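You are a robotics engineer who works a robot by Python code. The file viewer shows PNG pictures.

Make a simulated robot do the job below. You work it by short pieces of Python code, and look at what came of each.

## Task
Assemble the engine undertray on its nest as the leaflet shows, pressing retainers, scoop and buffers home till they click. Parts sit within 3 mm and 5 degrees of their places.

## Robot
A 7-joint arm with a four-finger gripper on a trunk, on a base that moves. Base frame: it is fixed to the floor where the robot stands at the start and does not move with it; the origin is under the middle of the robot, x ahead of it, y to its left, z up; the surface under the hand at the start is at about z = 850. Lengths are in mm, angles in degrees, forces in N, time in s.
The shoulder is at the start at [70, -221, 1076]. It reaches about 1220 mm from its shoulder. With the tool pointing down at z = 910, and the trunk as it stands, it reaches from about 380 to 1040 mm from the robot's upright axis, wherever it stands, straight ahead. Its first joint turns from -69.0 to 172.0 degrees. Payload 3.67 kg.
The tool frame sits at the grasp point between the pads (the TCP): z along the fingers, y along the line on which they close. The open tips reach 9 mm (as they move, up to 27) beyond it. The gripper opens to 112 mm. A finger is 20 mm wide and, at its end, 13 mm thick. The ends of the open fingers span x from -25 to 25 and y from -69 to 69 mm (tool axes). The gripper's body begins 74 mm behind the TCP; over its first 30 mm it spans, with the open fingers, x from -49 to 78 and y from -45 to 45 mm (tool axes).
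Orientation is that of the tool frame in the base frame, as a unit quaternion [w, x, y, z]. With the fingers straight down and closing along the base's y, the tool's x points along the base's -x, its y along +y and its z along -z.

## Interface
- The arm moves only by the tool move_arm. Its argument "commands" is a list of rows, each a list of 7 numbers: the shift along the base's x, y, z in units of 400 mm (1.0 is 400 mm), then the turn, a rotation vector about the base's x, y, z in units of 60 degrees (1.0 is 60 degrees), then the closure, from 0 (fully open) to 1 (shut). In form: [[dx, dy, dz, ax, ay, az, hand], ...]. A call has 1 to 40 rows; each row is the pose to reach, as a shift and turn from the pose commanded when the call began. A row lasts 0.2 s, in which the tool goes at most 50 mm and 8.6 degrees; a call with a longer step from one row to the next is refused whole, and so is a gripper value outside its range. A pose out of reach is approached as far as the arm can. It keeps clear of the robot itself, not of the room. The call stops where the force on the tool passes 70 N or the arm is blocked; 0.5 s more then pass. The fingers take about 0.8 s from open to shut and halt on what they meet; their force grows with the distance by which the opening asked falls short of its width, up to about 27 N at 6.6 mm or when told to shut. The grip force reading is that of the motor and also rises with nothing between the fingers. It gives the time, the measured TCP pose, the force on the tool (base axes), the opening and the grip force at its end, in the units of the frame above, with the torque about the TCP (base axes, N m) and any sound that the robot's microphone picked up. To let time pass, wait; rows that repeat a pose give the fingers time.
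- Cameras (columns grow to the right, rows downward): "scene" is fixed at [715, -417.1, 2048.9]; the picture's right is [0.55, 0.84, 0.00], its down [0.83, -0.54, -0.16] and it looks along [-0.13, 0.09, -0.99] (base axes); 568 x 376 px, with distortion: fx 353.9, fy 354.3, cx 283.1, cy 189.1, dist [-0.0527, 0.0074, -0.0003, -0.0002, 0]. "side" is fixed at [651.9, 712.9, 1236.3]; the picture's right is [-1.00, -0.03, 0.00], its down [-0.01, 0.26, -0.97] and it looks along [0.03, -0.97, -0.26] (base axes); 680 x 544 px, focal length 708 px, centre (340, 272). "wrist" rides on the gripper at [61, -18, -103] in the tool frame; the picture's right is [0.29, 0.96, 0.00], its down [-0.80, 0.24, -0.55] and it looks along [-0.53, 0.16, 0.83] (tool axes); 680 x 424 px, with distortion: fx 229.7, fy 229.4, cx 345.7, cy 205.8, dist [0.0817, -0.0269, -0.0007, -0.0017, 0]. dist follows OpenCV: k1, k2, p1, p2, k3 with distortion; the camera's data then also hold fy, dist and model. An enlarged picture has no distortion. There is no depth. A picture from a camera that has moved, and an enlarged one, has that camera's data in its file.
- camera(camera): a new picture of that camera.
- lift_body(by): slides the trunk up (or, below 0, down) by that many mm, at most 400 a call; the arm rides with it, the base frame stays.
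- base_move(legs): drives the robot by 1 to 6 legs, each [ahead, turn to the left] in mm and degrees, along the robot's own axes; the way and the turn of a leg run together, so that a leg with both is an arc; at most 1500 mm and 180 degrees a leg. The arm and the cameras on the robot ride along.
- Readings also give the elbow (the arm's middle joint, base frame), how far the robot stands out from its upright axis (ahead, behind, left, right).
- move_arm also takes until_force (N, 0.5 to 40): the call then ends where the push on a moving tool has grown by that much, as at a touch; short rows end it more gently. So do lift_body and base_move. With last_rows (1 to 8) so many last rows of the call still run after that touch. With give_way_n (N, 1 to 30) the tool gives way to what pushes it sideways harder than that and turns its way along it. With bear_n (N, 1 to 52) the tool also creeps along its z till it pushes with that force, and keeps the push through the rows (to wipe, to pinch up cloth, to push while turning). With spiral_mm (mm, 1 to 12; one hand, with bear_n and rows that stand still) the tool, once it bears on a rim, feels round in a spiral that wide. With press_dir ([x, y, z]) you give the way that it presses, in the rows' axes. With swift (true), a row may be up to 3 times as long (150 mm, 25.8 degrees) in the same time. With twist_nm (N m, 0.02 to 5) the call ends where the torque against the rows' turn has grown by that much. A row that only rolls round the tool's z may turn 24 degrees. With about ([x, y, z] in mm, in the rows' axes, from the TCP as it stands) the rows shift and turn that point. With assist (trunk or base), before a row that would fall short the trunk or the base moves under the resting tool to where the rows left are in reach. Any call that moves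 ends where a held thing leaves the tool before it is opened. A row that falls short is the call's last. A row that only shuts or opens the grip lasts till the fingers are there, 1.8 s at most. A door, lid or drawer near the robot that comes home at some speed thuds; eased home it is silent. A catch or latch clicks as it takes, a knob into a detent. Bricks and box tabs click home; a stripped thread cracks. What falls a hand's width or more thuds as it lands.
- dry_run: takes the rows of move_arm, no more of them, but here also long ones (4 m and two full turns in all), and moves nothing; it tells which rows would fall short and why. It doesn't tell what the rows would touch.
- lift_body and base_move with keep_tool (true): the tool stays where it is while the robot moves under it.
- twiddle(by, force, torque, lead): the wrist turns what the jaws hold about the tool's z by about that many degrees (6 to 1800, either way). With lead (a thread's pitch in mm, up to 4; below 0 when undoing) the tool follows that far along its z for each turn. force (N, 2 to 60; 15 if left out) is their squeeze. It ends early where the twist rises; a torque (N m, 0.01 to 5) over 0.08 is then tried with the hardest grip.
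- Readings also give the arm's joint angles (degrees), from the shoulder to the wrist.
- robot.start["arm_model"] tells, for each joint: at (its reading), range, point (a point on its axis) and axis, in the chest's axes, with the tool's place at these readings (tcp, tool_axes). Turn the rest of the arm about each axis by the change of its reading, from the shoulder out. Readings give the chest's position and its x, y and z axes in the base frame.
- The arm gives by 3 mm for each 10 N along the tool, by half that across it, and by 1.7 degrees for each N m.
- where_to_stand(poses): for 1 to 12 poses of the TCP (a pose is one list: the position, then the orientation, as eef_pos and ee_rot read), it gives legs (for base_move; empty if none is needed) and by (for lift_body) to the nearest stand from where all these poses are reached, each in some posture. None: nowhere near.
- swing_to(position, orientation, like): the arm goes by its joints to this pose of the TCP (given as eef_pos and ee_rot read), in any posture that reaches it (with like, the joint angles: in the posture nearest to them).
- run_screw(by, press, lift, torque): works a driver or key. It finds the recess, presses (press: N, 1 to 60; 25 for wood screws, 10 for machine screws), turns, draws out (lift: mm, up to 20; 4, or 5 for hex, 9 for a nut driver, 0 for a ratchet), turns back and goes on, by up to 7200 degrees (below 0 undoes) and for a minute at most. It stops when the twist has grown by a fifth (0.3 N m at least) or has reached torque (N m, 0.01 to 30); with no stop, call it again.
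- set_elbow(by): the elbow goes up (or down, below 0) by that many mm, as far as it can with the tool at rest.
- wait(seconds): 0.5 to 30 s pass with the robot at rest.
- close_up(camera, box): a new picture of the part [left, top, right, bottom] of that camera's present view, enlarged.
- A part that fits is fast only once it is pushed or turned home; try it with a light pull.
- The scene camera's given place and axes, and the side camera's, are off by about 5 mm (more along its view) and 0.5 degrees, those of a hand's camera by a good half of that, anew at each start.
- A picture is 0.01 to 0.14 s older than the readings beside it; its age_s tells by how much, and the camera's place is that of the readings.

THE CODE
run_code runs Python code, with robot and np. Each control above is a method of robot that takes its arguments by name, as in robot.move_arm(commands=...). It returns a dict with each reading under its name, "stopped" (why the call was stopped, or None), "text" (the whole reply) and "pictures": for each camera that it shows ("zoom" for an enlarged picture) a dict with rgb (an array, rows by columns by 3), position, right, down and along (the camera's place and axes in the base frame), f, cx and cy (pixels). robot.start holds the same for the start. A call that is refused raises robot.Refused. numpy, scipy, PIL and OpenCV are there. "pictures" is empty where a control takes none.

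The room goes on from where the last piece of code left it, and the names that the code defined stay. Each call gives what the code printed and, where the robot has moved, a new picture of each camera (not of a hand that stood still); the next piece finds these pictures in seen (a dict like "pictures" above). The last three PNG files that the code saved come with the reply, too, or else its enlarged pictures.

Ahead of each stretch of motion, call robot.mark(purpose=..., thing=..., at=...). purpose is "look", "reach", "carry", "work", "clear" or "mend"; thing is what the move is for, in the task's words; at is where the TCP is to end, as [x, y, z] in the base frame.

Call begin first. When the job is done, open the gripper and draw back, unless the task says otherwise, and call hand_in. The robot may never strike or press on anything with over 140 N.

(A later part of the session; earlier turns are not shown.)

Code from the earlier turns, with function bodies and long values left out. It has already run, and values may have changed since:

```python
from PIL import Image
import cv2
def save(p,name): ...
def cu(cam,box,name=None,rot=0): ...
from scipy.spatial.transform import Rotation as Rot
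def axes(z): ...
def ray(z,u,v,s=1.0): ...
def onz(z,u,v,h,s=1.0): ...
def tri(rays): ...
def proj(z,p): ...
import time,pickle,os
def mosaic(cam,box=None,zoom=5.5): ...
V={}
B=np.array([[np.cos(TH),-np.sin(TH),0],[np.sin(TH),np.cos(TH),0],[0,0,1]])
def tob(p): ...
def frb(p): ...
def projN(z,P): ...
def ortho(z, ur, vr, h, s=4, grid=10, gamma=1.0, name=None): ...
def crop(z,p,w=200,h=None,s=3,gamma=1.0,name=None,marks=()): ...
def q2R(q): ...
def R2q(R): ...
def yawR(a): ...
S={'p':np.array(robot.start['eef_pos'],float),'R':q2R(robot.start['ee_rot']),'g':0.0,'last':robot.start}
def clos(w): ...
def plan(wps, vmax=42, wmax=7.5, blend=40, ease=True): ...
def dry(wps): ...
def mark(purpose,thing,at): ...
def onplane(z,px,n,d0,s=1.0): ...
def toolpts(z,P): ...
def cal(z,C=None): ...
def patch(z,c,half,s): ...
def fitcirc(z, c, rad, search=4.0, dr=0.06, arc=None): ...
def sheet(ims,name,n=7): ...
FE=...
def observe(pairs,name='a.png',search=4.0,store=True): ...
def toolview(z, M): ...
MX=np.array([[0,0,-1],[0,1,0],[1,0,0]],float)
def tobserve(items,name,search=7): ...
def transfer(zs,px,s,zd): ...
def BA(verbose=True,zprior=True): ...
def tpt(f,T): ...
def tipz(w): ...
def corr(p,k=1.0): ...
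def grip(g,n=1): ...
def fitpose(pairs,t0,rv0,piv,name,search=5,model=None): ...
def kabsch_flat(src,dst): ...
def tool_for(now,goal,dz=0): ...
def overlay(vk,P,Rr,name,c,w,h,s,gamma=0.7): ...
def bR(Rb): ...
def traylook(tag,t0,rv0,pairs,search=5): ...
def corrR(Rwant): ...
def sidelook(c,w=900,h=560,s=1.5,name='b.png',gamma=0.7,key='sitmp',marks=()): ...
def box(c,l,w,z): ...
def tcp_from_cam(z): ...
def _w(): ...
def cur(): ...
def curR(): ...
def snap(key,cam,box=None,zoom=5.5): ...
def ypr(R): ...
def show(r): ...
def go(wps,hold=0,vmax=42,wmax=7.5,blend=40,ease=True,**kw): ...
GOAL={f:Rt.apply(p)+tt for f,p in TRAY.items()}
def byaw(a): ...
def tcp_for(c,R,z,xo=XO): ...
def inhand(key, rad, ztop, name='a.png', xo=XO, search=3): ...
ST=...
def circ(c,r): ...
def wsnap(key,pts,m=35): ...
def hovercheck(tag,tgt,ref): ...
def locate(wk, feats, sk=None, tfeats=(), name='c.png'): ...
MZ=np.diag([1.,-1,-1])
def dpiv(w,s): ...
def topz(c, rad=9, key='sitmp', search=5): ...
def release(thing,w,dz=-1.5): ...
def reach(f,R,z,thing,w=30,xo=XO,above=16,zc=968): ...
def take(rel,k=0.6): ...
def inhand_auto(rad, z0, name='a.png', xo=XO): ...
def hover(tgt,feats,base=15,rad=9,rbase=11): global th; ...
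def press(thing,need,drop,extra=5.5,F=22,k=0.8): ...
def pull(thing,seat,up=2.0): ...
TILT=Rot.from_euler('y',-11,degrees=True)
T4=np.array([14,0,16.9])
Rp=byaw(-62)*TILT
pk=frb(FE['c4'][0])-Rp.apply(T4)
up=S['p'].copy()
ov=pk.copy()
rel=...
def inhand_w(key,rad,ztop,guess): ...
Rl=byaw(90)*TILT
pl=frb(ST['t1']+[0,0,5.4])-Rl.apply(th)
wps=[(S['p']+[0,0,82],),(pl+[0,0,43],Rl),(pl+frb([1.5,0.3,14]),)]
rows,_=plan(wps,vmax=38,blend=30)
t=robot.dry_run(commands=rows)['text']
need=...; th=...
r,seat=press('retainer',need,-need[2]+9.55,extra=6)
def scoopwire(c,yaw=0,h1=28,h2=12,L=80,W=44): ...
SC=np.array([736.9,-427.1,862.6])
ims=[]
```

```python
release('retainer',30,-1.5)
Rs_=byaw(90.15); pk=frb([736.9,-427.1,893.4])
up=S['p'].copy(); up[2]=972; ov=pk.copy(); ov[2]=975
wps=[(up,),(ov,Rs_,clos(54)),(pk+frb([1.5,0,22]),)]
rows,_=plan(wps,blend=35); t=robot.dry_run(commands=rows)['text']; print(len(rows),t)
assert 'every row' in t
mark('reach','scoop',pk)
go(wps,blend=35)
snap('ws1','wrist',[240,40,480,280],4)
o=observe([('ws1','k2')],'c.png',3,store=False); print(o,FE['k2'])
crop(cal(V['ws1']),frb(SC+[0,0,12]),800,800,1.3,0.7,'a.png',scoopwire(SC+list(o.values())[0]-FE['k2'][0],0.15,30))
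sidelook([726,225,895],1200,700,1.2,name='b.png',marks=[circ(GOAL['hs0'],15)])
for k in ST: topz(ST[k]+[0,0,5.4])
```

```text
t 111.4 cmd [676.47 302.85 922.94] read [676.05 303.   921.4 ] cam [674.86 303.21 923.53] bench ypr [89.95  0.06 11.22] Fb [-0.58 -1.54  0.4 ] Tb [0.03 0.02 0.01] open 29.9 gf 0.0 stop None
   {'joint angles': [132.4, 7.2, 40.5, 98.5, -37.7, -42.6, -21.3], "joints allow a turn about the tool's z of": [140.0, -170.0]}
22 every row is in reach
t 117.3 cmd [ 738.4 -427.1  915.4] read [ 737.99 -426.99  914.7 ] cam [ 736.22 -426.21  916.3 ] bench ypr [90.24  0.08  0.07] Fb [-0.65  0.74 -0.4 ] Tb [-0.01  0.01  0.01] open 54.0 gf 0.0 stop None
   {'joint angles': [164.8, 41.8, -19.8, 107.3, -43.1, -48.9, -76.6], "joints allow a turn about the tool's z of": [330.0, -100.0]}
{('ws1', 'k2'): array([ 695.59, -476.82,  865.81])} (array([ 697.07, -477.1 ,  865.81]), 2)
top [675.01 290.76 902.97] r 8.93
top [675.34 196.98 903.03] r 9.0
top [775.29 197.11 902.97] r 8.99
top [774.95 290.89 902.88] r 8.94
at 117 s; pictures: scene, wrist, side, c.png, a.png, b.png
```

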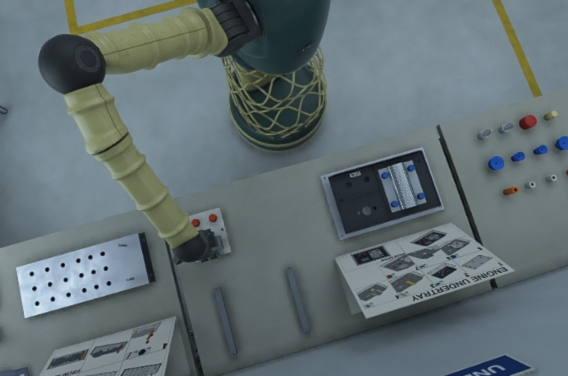

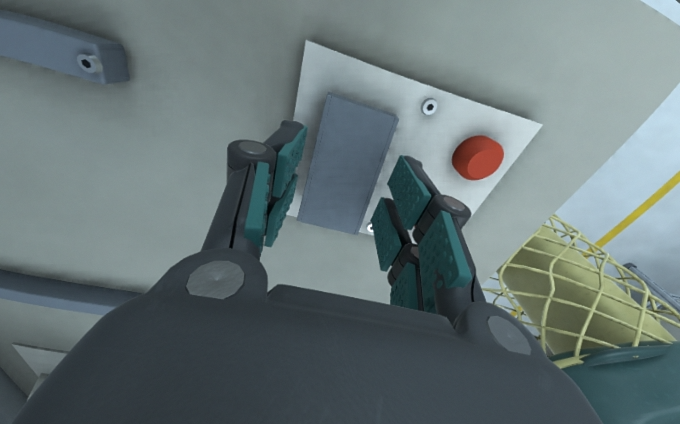

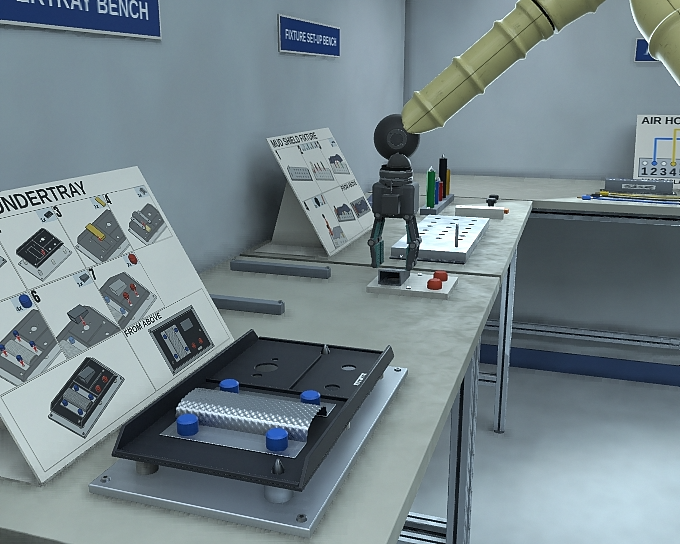

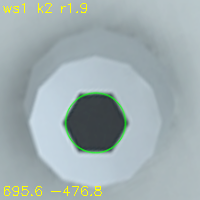

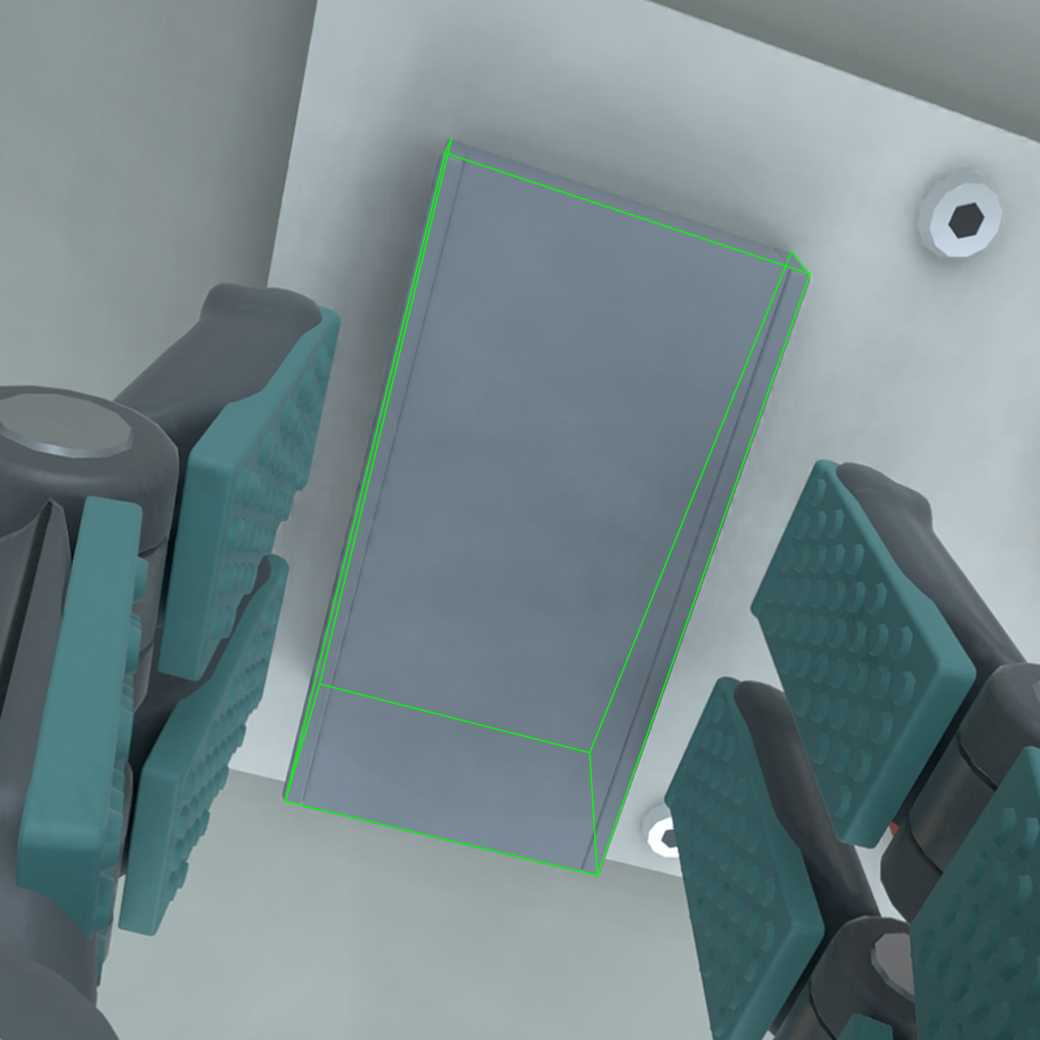

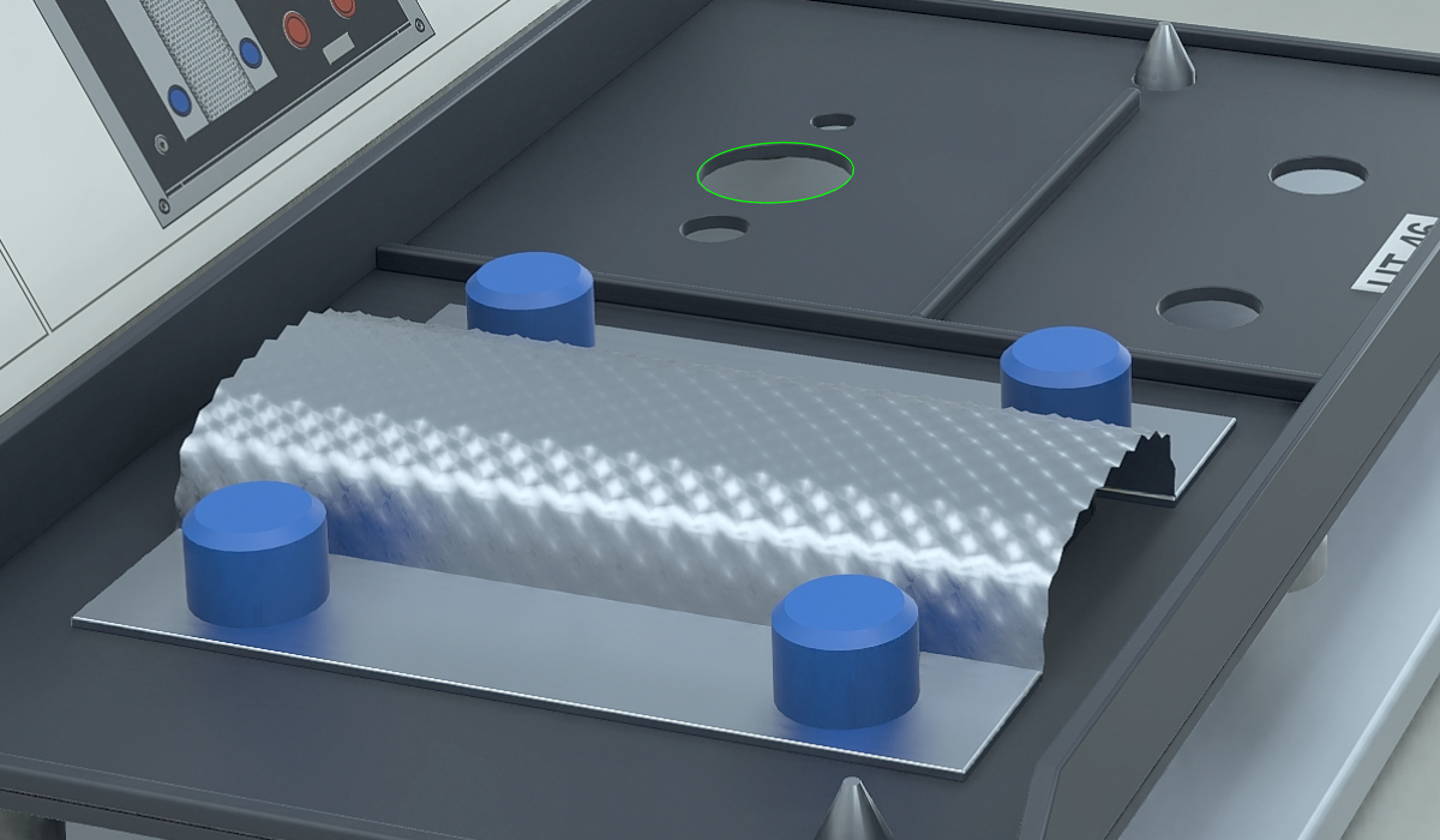

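```python
take([-0.6,-0.6,-22.0],0.9)
snap('ws2','wrist',[240,40,480,290],4)
o=observe([('ws2','k2')],'c.png',3,store=False); offs=list(o.values())[0]-FE['k2'][0]
offs[2]=(cur()[2]-S['p'][2]+0.3)/2
tsc=curR().inv().apply(frb(SC+offs)-cur()); print('scoop base centre in tool',tsc)
HS=np.array([770.55,104.1,885.56]); Rq=byaw(90.05)
pl=frb(HS)-Rq.apply(tsc)
mark('carry','scoop',pl)
r=go([(S['p']+[0,0,16],)],vmax=7,until_force=15)
if not r['stopped']:
    r=go([(S['p']+[0,0,58],),(pl+[0,0,50],Rq),(pl+frb([1.2,0.2,16]),)],vmax=34,blend=28)
    snap('ws3','wrist',[240,20,600,290],4)
    o=observe([('ws3','Nhb1 Nhb2')],'c.png',3,store=False); print(o)
    c=tob(cur()+curR().apply(tsc))
    crop(cal(V['ws3']),frb(c+[0,0,12]),900,900,1.1,0.7,'a.png',scoopwire(c,ypr(curR())[0]-90,30))
    sidelook(HS+[0,0,30],560,560,2,marks=[circ(GOAL[k],FE[k][1]) for k in ('hs1','hs2')])
```

```text
t 119.4 cmd [ 737.86 -427.64  893.4 ] read [ 737.78 -429.04  892.7 ] cam [ 735.7  -428.18  892.98] bench ypr [90.25  0.07  0.06] Fb [-0.77  0.81  0.6 ] Tb [ 0.01 -0.01 -0.03] open 54.0 gf 0.0 stop None
   {'joint angles': [162.9, 42.3, -19.9, 107.6, -43.8, -46.7, -76.3], "joints allow a turn about the tool's z of": [330.0, -110.0]}
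t 120.3 cmd [ 737.86 -427.64  893.4 ] read [ 737.58 -429.42  892.7 ] cam [ 735.46 -428.47  893.  ] bench ypr [90.27  0.15  0.14] Fb [-0.6  -0.08 -0.8 ] Tb [-0.04 -0.02 -0.01] open 44.9 gf 26.8 stop None
   {'mean force': [-0.02, 0.02, 0.16], 'joint angles': [163.0, 42.4, -19.9, 107.5, -43.7, -46.8, -76.4], "joints allow a turn about the tool's z of": [330.0, -110.0]}
scoop base centre in tool [-0.33 -0.73 30.45]
t 121.6 cmd [ 737.86 -427.64  909.4 ] read [ 736.84 -428.39  908.3 ] cam [ 735.98 -427.15  909.37] bench ypr [90.33  0.08  0.22] Fb [0.11 0.66 0.  ] Tb [-0.01 -0.02  0.04] open 44.9 gf 27.1 stop None
   {'joint angles': [164.2, 41.9, -20.0, 107.3, -43.0, -48.2, -76.9], "joints allow a turn about the tool's z of": [330.0, -100.0]}
t 126.2 cmd [771.02 103.97 932.01] read [770.16 104.64 930.8 ] cam [769.97 105.3  931.34] bench ypr [90.27  0.17  0.17] Fb [ 0.05  0.85 -1.2 ] Tb [-0.02 -0.01 -0.01] open 44.9 gf 26.4 stop None
   {'joint angles': [140.7, 7.3, 17.8, 98.6, -22.8, -46.9, -47.7], "joints allow a turn about the tool's z of": [110.0, -150.0]}
{('ws3', 'Nhb1'): array([671.66, 136.25, 885.56]), ('ws3', 'Nhb2'): array([672.4 ,  72.51, 885.56])}
at 126 s; pictures: scene, wrist, side, c.png, a.png, b.png
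```

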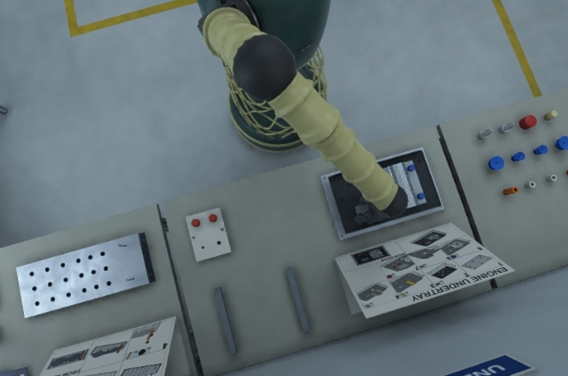

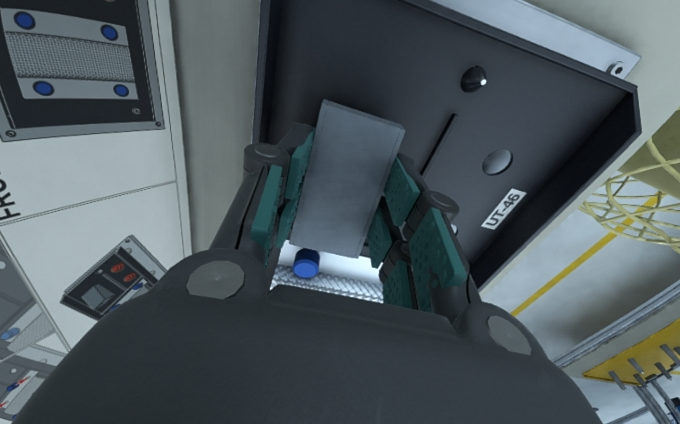

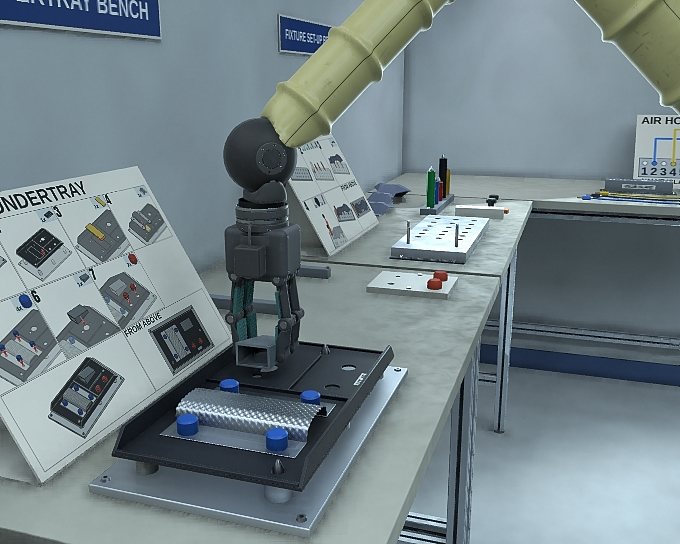

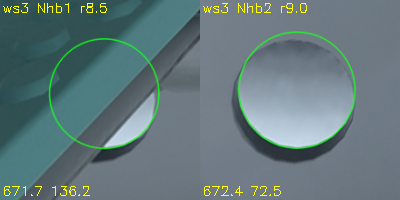

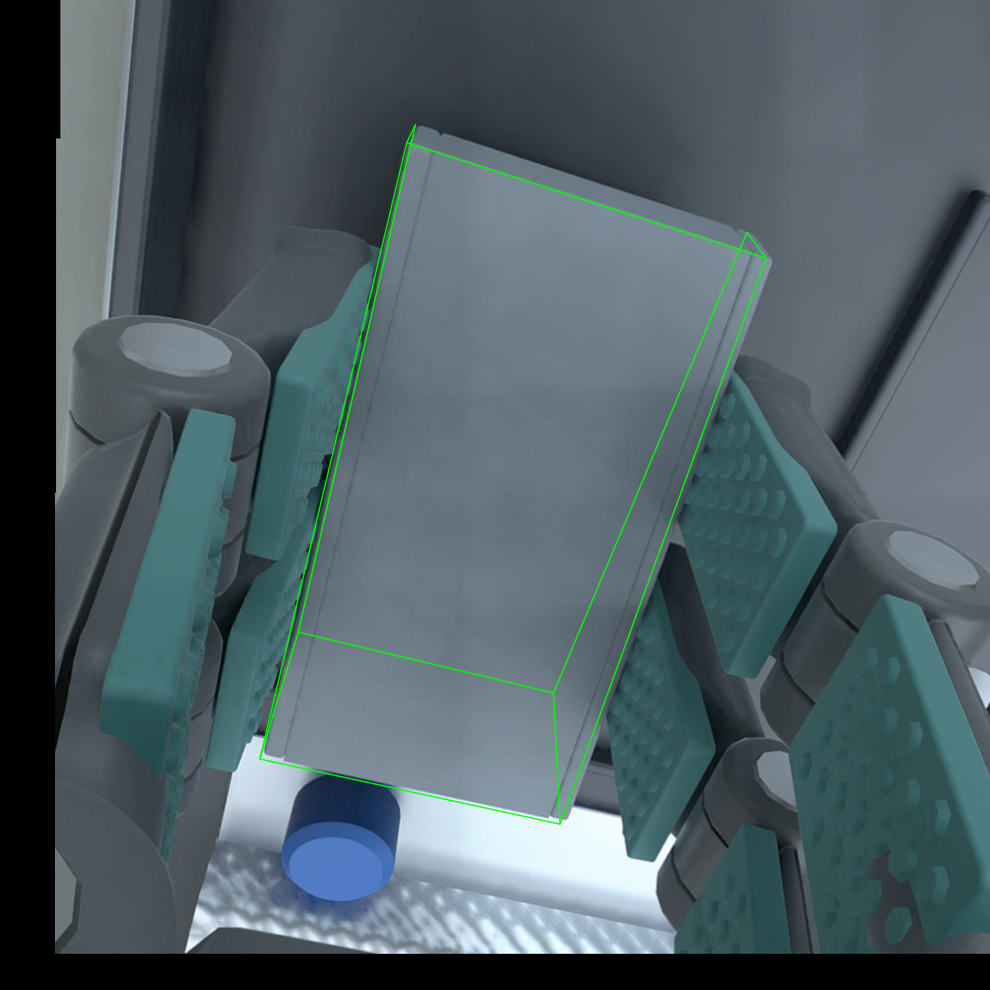

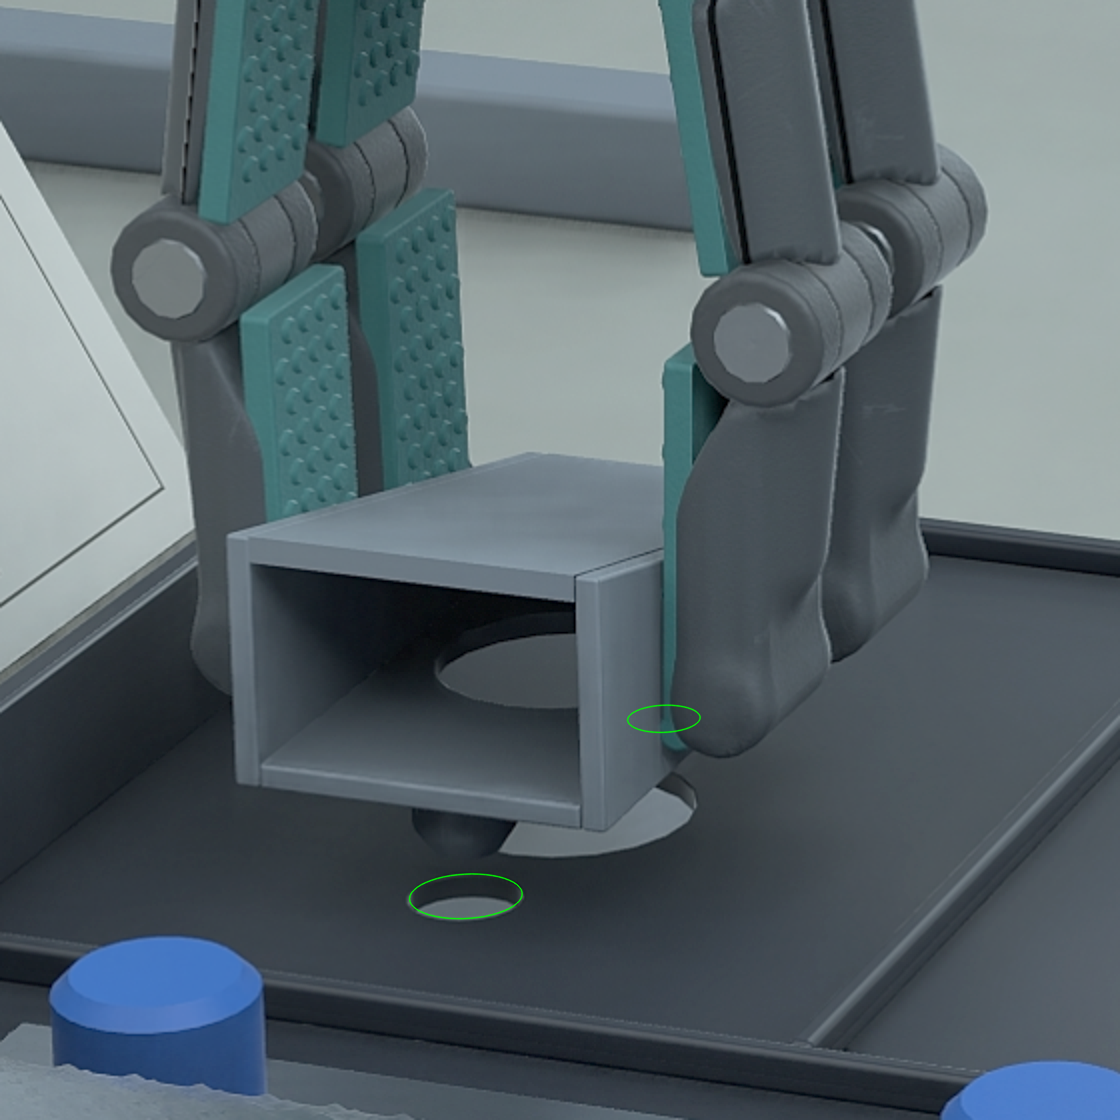

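```python
FE['g1']=(SC+[0,28,0],6.5); FE['g2']=(SC+[0,-28,0],4.5)
snap('sck','scene',[175,200,245,268])
print(observe([('sck','g1 g2 u1 u2')],'a.png',3,store=False))
w=S['last']['opening']; M=np.diag([1.,-1,-1])@MX
FE['R3']=(np.array([775.3,197.1,903.0]),9)
d=locate('ws3',['R3','Nhb2'],'sitmp',[(np.array(dpiv(w,s))*[-1,1,1],4.3,M) for s in (1,-1)])
tsc=np.array([0.0,-0.15,30.6])
c=tob(cur()+curR().apply(tsc))+d; need=HS-c; print(c,need)
crop(cal(V['sitmp']),frb(c+[0,0,10]),420,380,2.5,0.7,'b.png',scoopwire(c,ypr(curR())[0]-90,30)+[circ(c+[0,28,-5],5.9)]);
```

```text
{('sck', 'g1'): array([ 736.66, -399.19,  862.6 ]), ('sck', 'g2'): array([ 736.83, -455.08,  862.6 ]), ('sck', 'u1'): array([ 651.73, -397.26,  878.59]), ('sck', 'u2'): array([ 650.23, -458.4 ,  878.59])}
delta [-0.16 -0.85  0.59] [0.6, 0.75, 0.38, 0.23]
[769.87 104.54 901.32] [  0.68  -0.44 -15.76]
at 126 s; pictures: a.png, c.png, b.png
```

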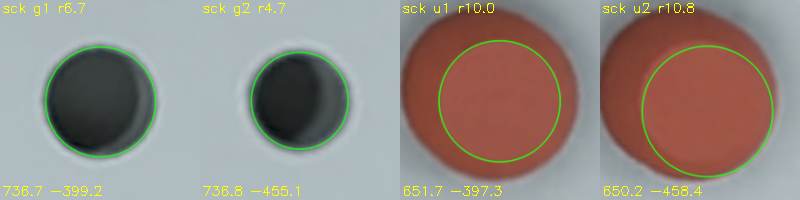

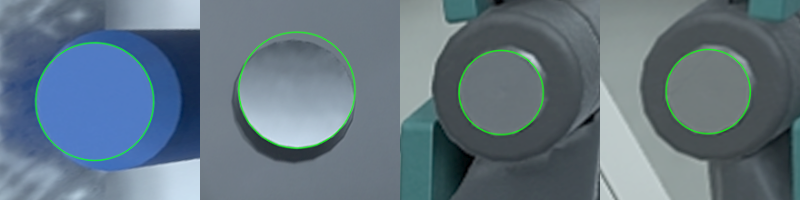

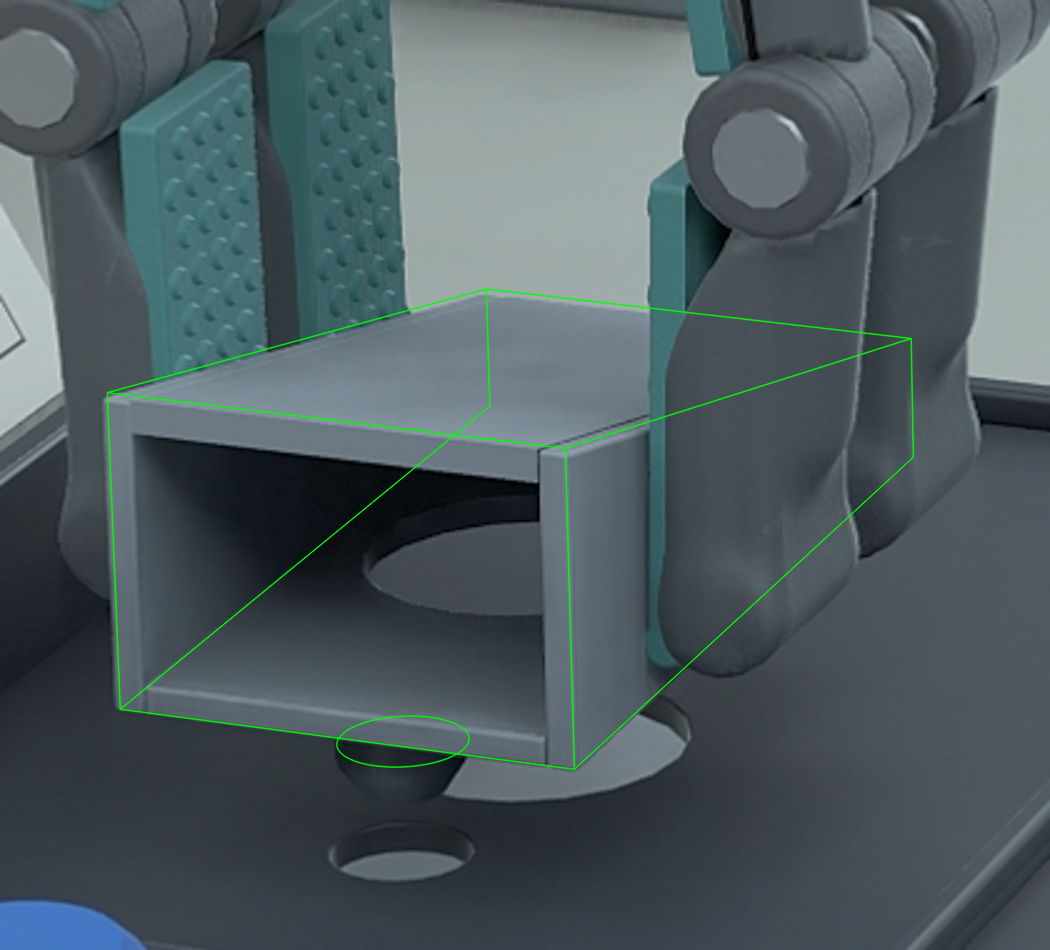

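```python
r,seat=press('scoop',[0.4,-0.4],15.8,extra=6,F=30)
sidelook(HS+[0,0,12],420,380,2.5,marks=scoopwire(HS,0,30))
if r.get('heard'): pull('scoop',seat)
```

```text
t 128.2 cmd [771.34 103.65 910.21] read [771.41 103.98 916.1 ] cam [770.65 103.94 916.37] bench ypr [90.17  0.08  0.14] Fb [ 2.39 -0.63 14.8 ] Tb [-0.02  0.09 -0.01] open 44.9 gf 26.6 stop None
   {'joint angles': [139.6, 7.0, 17.4, 98.8, -23.0, -45.5, -47.5], "joints allow a turn about the tool's z of": [110.0, -150.0], 'heard': 'snap'}
t 129.1 cmd [771.34 103.65 918.21] read [771.28 104.05 916.4 ] cam [770.46 104.01 916.73] bench ypr [90.17  0.05  0.1 ] Fb [ 2.22 -1.1  -3.1 ] Tb [-0.01 -0.08 -0.05] open 44.9 gf 26.6 stop None
   {'mean force': [1.43, -0.38, -3.01], 'joint angles': [139.9, 6.9, 17.4, 99.0, -23.0, -45.5, -47.4], "joints allow a turn about the tool's z of": [110.0, -150.0]}
at 129 s; pictures: scene, wrist, side, b.png
```

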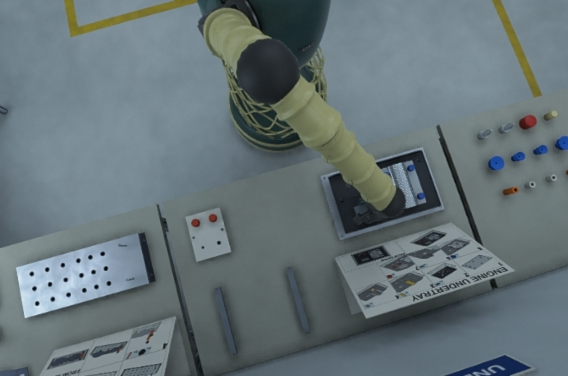

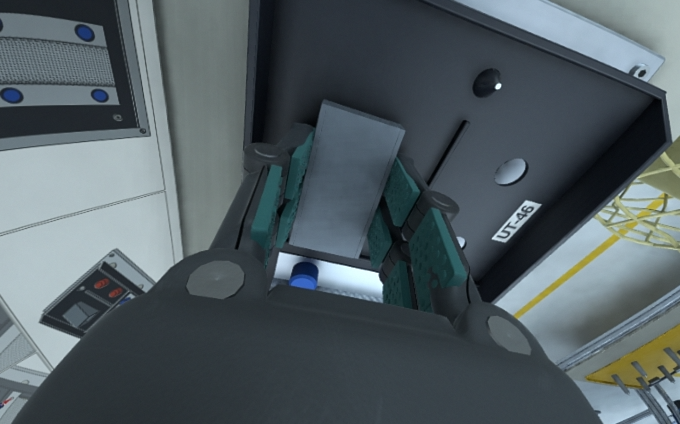

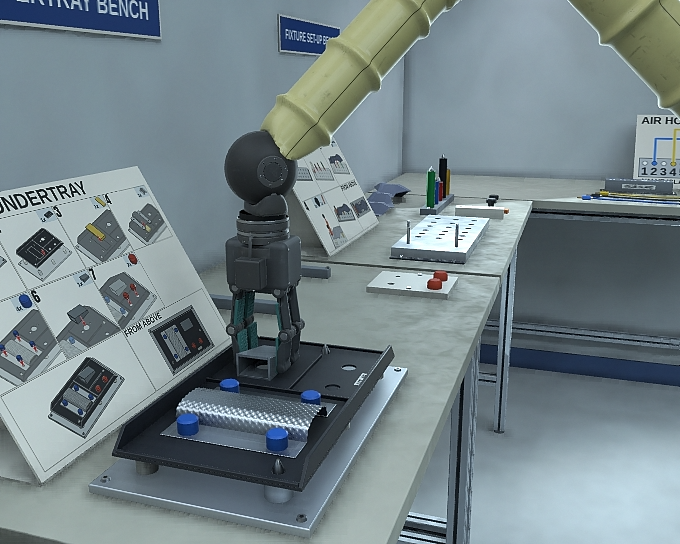

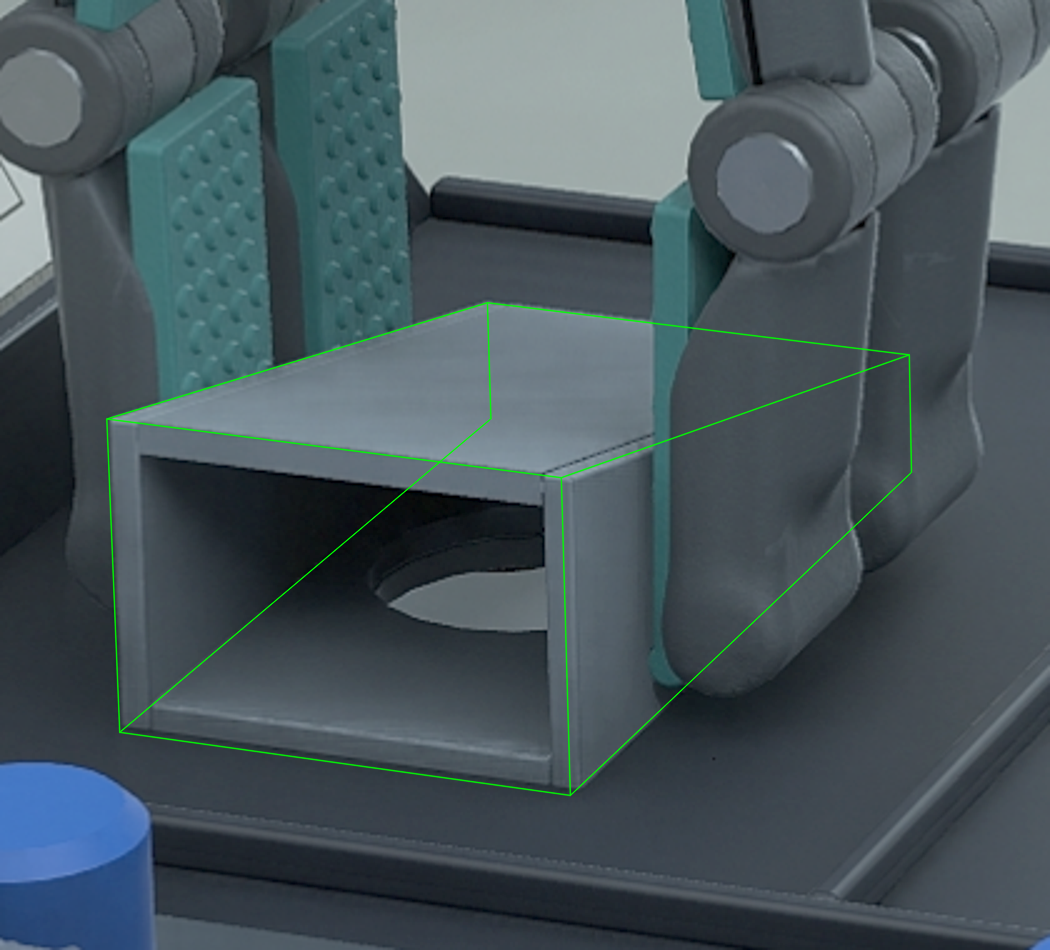

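```python
release('scoop',54,-1.8)
Rb=byaw(90)
rel=reach('u1',Rb,893.3,'buffer',w=38,xo=0,above=18,zc=975)
assert np.hypot(*rel[:2])<3.5
take(rel,0.9)
zt_=(cur()[2]+S['p'][2]-0.3)/2-878.6
def inhand(key,rad,ztop,name='a.png',xo=0,search=3):
    snap(key,'wrist',[280,120,410,230],5)
    zz=toolview(cal(V[key]),MZ); c,rr,im=fitcirc(zz,MZ@np.array([xo,0,ztop]),rad,search)
    t=MZ.T@c; print('in hand',t,'r',round(rr,2))
    a=np.linspace(0,2*np.pi,50); z=cal(V[key])
    crop(z,toolpts(z,t)[0],520,440,1.7,0.75,name,[toolpts(z,t+np.c_[rr*np.cos(a),rr*np.sin(a),0*a])])
    return t
th=inhand('wh',10,zt_,'b.png')
```

```text
t 129.8 cmd [771.34 103.65 916.41] read [769.68 103.45 916.  ] cam [769.59 104.5  918.12] bench ypr [90.27 -0.04  0.03] Fb [-0.4  -0.75 -0.7 ] Tb [ 0.02  0.01 -0.01] open 54.2 gf 0.1 stop None
   {'joint angles': [139.9, 6.9, 17.4, 99.1, -23.0, -45.4, -47.4], "joints allow a turn about the tool's z of": [110.0, -150.0]}
t 133.7 cmd [ 652.74 -397.3   911.3 ] read [ 652.   -398.49  910.7 ] cam [ 652.08 -398.48  910.91] bench ypr [89.97 -0.01 -0.18] Fb [-0.22  0.04 -0.2 ] Tb [-0.02 -0.02  0.  ] open 37.2 gf 0.1 stop None
   {'joint angles': [164.1, 25.9, -30.5, 120.4, -23.5, -34.4, -90.6], "joints allow a turn about the tool's z of": [340.0, -90.0]}
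to go [ -0.12   0.51 -17.61]
t 135.0 cmd [ 652.64 -396.84  893.69] read [ 652.71 -395.34  893.3 ] cam [ 650.68 -395.98  894.  ] bench ypr [89.97  0.04 -0.2 ] Fb [-0.05  0.51  0.  ] Tb [-0.02  0.03 -0.05] open 37.2 gf 0.1 stop None
   {'joint angles': [162.3, 26.5, -30.2, 120.7, -23.9, -32.4, -90.1], "joints allow a turn about the tool's z of": [340.0, -100.0]}
t 135.6 cmd [ 652.64 -396.84  893.69] read [ 652.44 -397.2   892.7 ] cam [ 650.83 -396.34  894.07] bench ypr [90.02  0.07 -0.14] Fb [-0.45 -0.24  0.2 ] Tb [ 0.   -0.01  0.02] open 26.2 gf 26.9 stop None
   {'mean force': [-0.5, -0.11, 0.32], 'joint angles': [162.4, 26.6, -30.2, 120.6, -23.9, -32.5, -90.1], "joints allow a turn about the tool's z of": [340.0, -100.0]}
in hand [ 0.9  -0.05 15.13] r 9.95
at 136 s; pictures: scene, wrist, side, a.png, b.png
```

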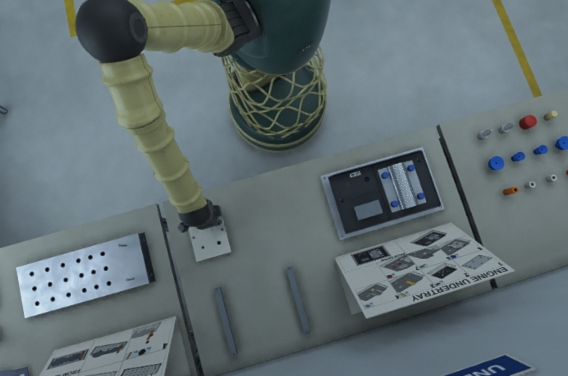

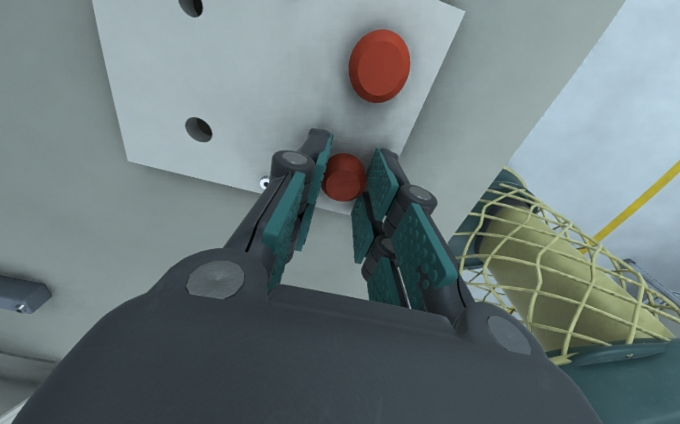

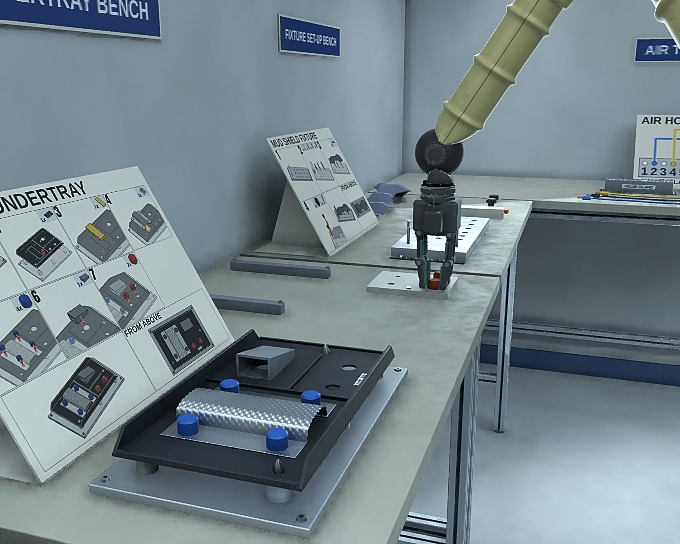

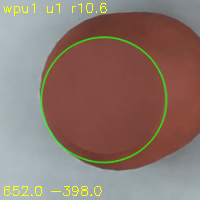

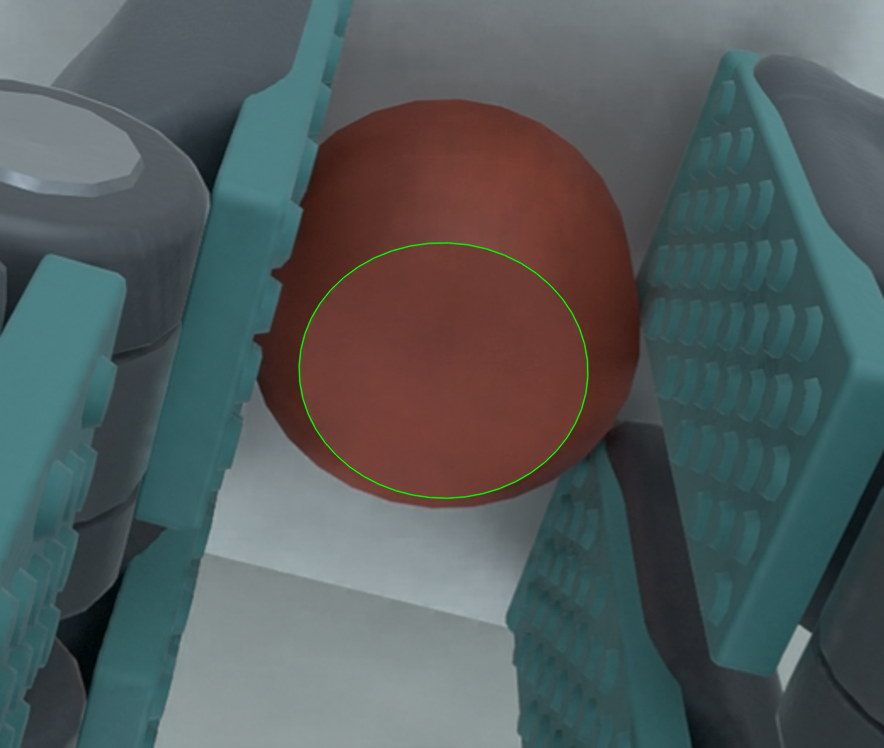

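```python
HB={'hb1':np.array([670.45,137.0,885.56]),'hb2':np.array([670.65,72.1,885.56])}
for k in HB: FE['N'+k]=(HB[k].copy(),9.2)
FE['R2']=(np.array([675.4,197.0,903.0]),9)
def carry_buffer(k):
    pl=frb(HB[k]+[0,0,16])-Rb.apply(th)
    mark('carry','buffer',pl)
    r=go([(S['p']+[0,0,13],)],vmax=7,until_force=15)
    assert not r['stopped']
    r=go([(S['p']+[0,0,60],),(pl+[0,0,50],),(pl+frb([1.2,0,15]),)],vmax=34,blend=28)
    assert not r['stopped']
carry_buffer('hb1')
need=hover(HB['hb1'],['Nhb2','R2'],16,10,14)
```

```text
t 136.9 cmd [ 652.64 -396.84  906.69] read [ 650.29 -398.38  906.1 ] cam [ 650.2  -396.63  905.67] bench ypr [89.9   0.03 -0.13] Fb [-0.09  0.29 -0.3 ] Tb [-0.02  0.01  0.01] open 26.2 gf 26.6 stop None
   {'joint angles': [163.7, 26.2, -30.4, 120.4, -23.7, -33.9, -90.3], "joints allow a turn about the tool's z of": [340.0, -90.0]}
t 141.3 cmd [671.6  137.9  931.69] read [670.12 138.06 931.6 ] cam [669.63 138.92 931.76] bench ypr [90.   -0.02 -0.13] Fb [ 1.16  0.98 -0.4 ] Tb [-0.02  0.    0.05] open 26.2 gf 26.7 stop None
   {'joint angles': [149.9, -8.4, 11.8, 109.7, 1.8, -39.2, -60.0], "joints allow a turn about the tool's z of": [20.0, -160.0]}
in hand [ 0.91 -0.04 15.13] r 9.96
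delta [ 0.62 -0.78  0.3 ] [0.16, 0.14, 0.49, 0.66]
base [670.3  137.2  900.92] need [  0.15  -0.2  -15.36]
at 141 s; pictures: scene, wrist, side, a.png, c.png, b.png
```

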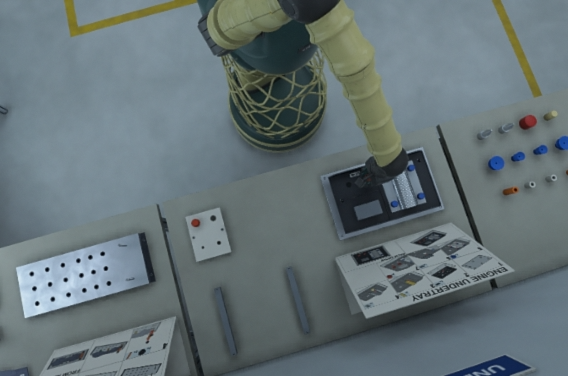

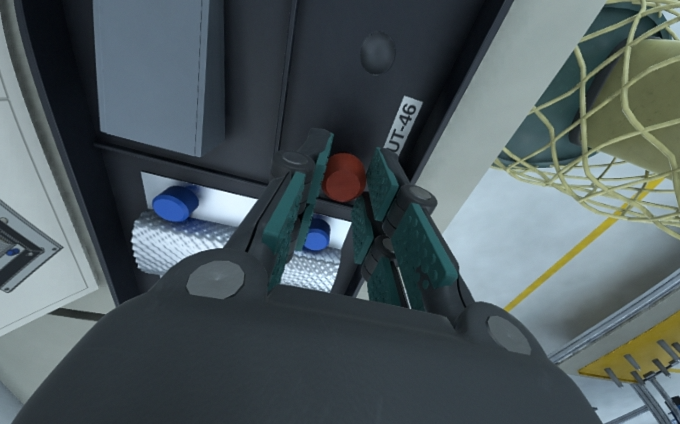

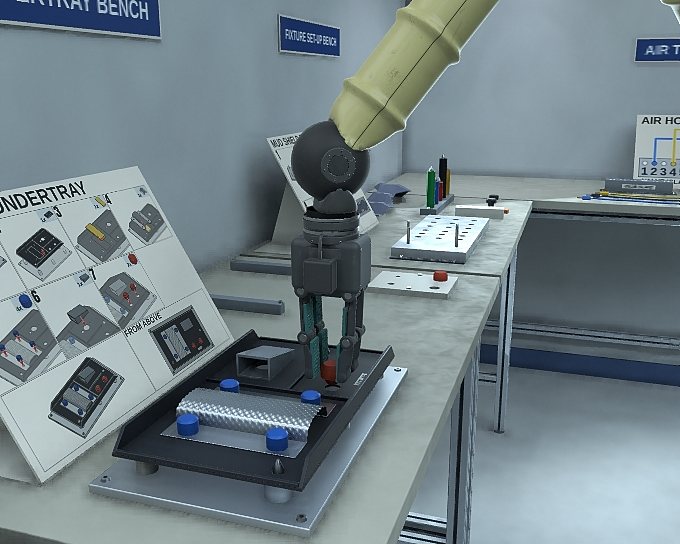

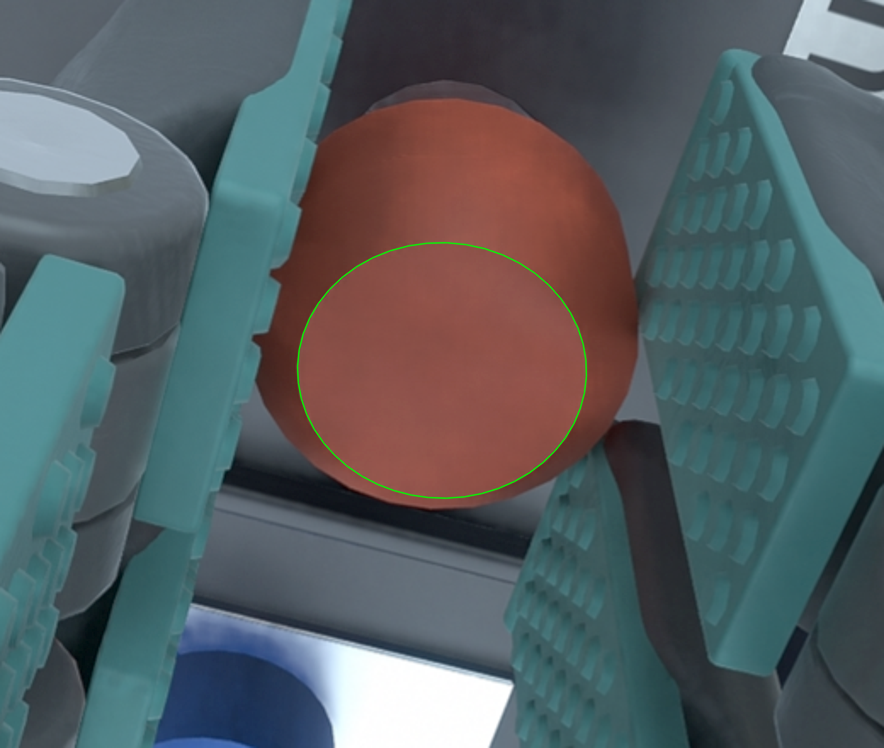

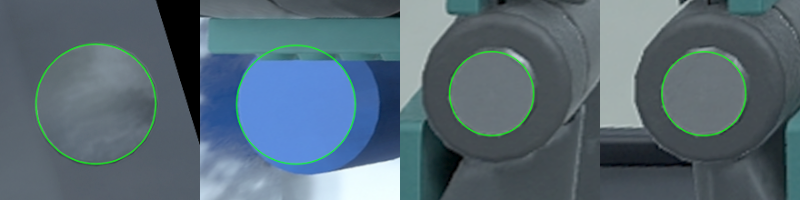

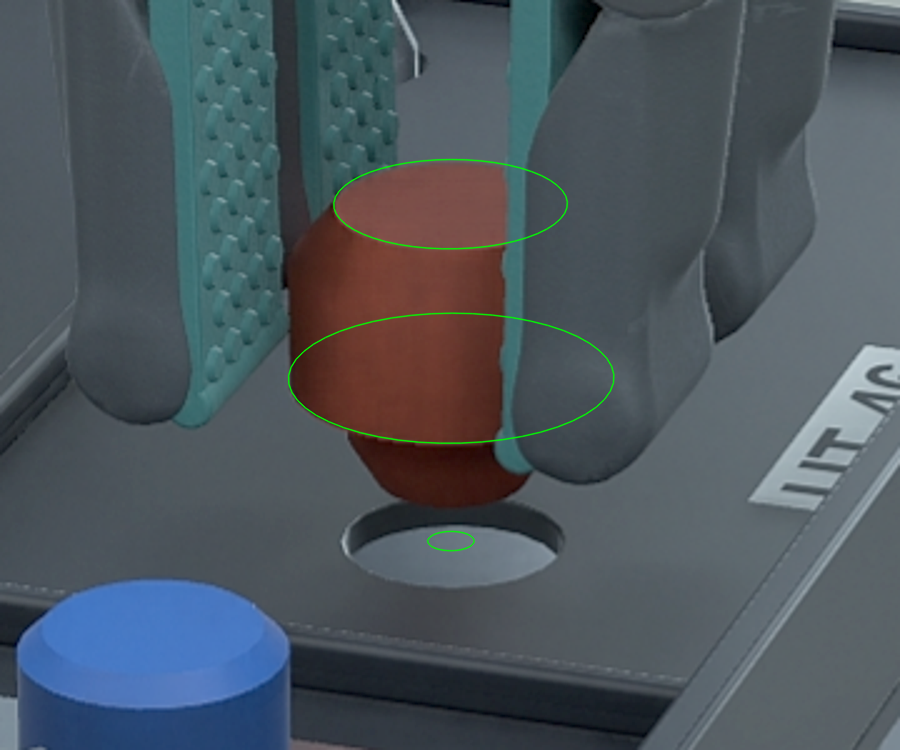

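```python
r,seat=press('buffer',[-0.2,-0.2],15.4,extra=6,F=30)
sidelook(HB['hb1']+[0,0,10],360,300,2.5,marks=[circ(HB['hb1'],14),circ(HB['hb1']+[0,0,16],10)]); topz(HB['hb1']+[0,0,16],10)
if r.get('heard'): pull('buffer',seat)
```

```text
t 143.1 cmd [671.44 137.74 910.29] read [671.72 137.6  916.6 ] cam [669.22 137.71 918.17] bench ypr [89.99 -0.06 -0.2 ] Fb [ 1.9  -0.05 16.1 ] Tb [-0.04  0.02  0.05] open 26.2 gf 26.9 stop None
   {'joint angles': [148.6, -8.5, 11.7, 109.9, 1.5, -37.7, -59.8], "joints allow a turn about the tool's z of": [20.0, -160.0], 'heard': 'snap'}
top [670.1  136.88 901.79] r 10.09
t 144.0 cmd [671.44 137.74 918.29] read [671.79 137.73 916.9 ] cam [669.24 137.72 918.47] bench ypr [90.02  0.01 -0.22] Fb [ 1.81 -0.8  -3.7 ] Tb [-0.01 -0.06  0.03] open 26.2 gf 26.6 stop None
   {'mean force': [2.57, -1.02, -3.33], 'joint angles': [148.7, -8.5, 11.7, 110.0, 1.5, -37.7, -59.8], "joints allow a turn about the tool's z of": [20.0, -160.0]}
at 144 s; pictures: scene, wrist, side, b.png
```

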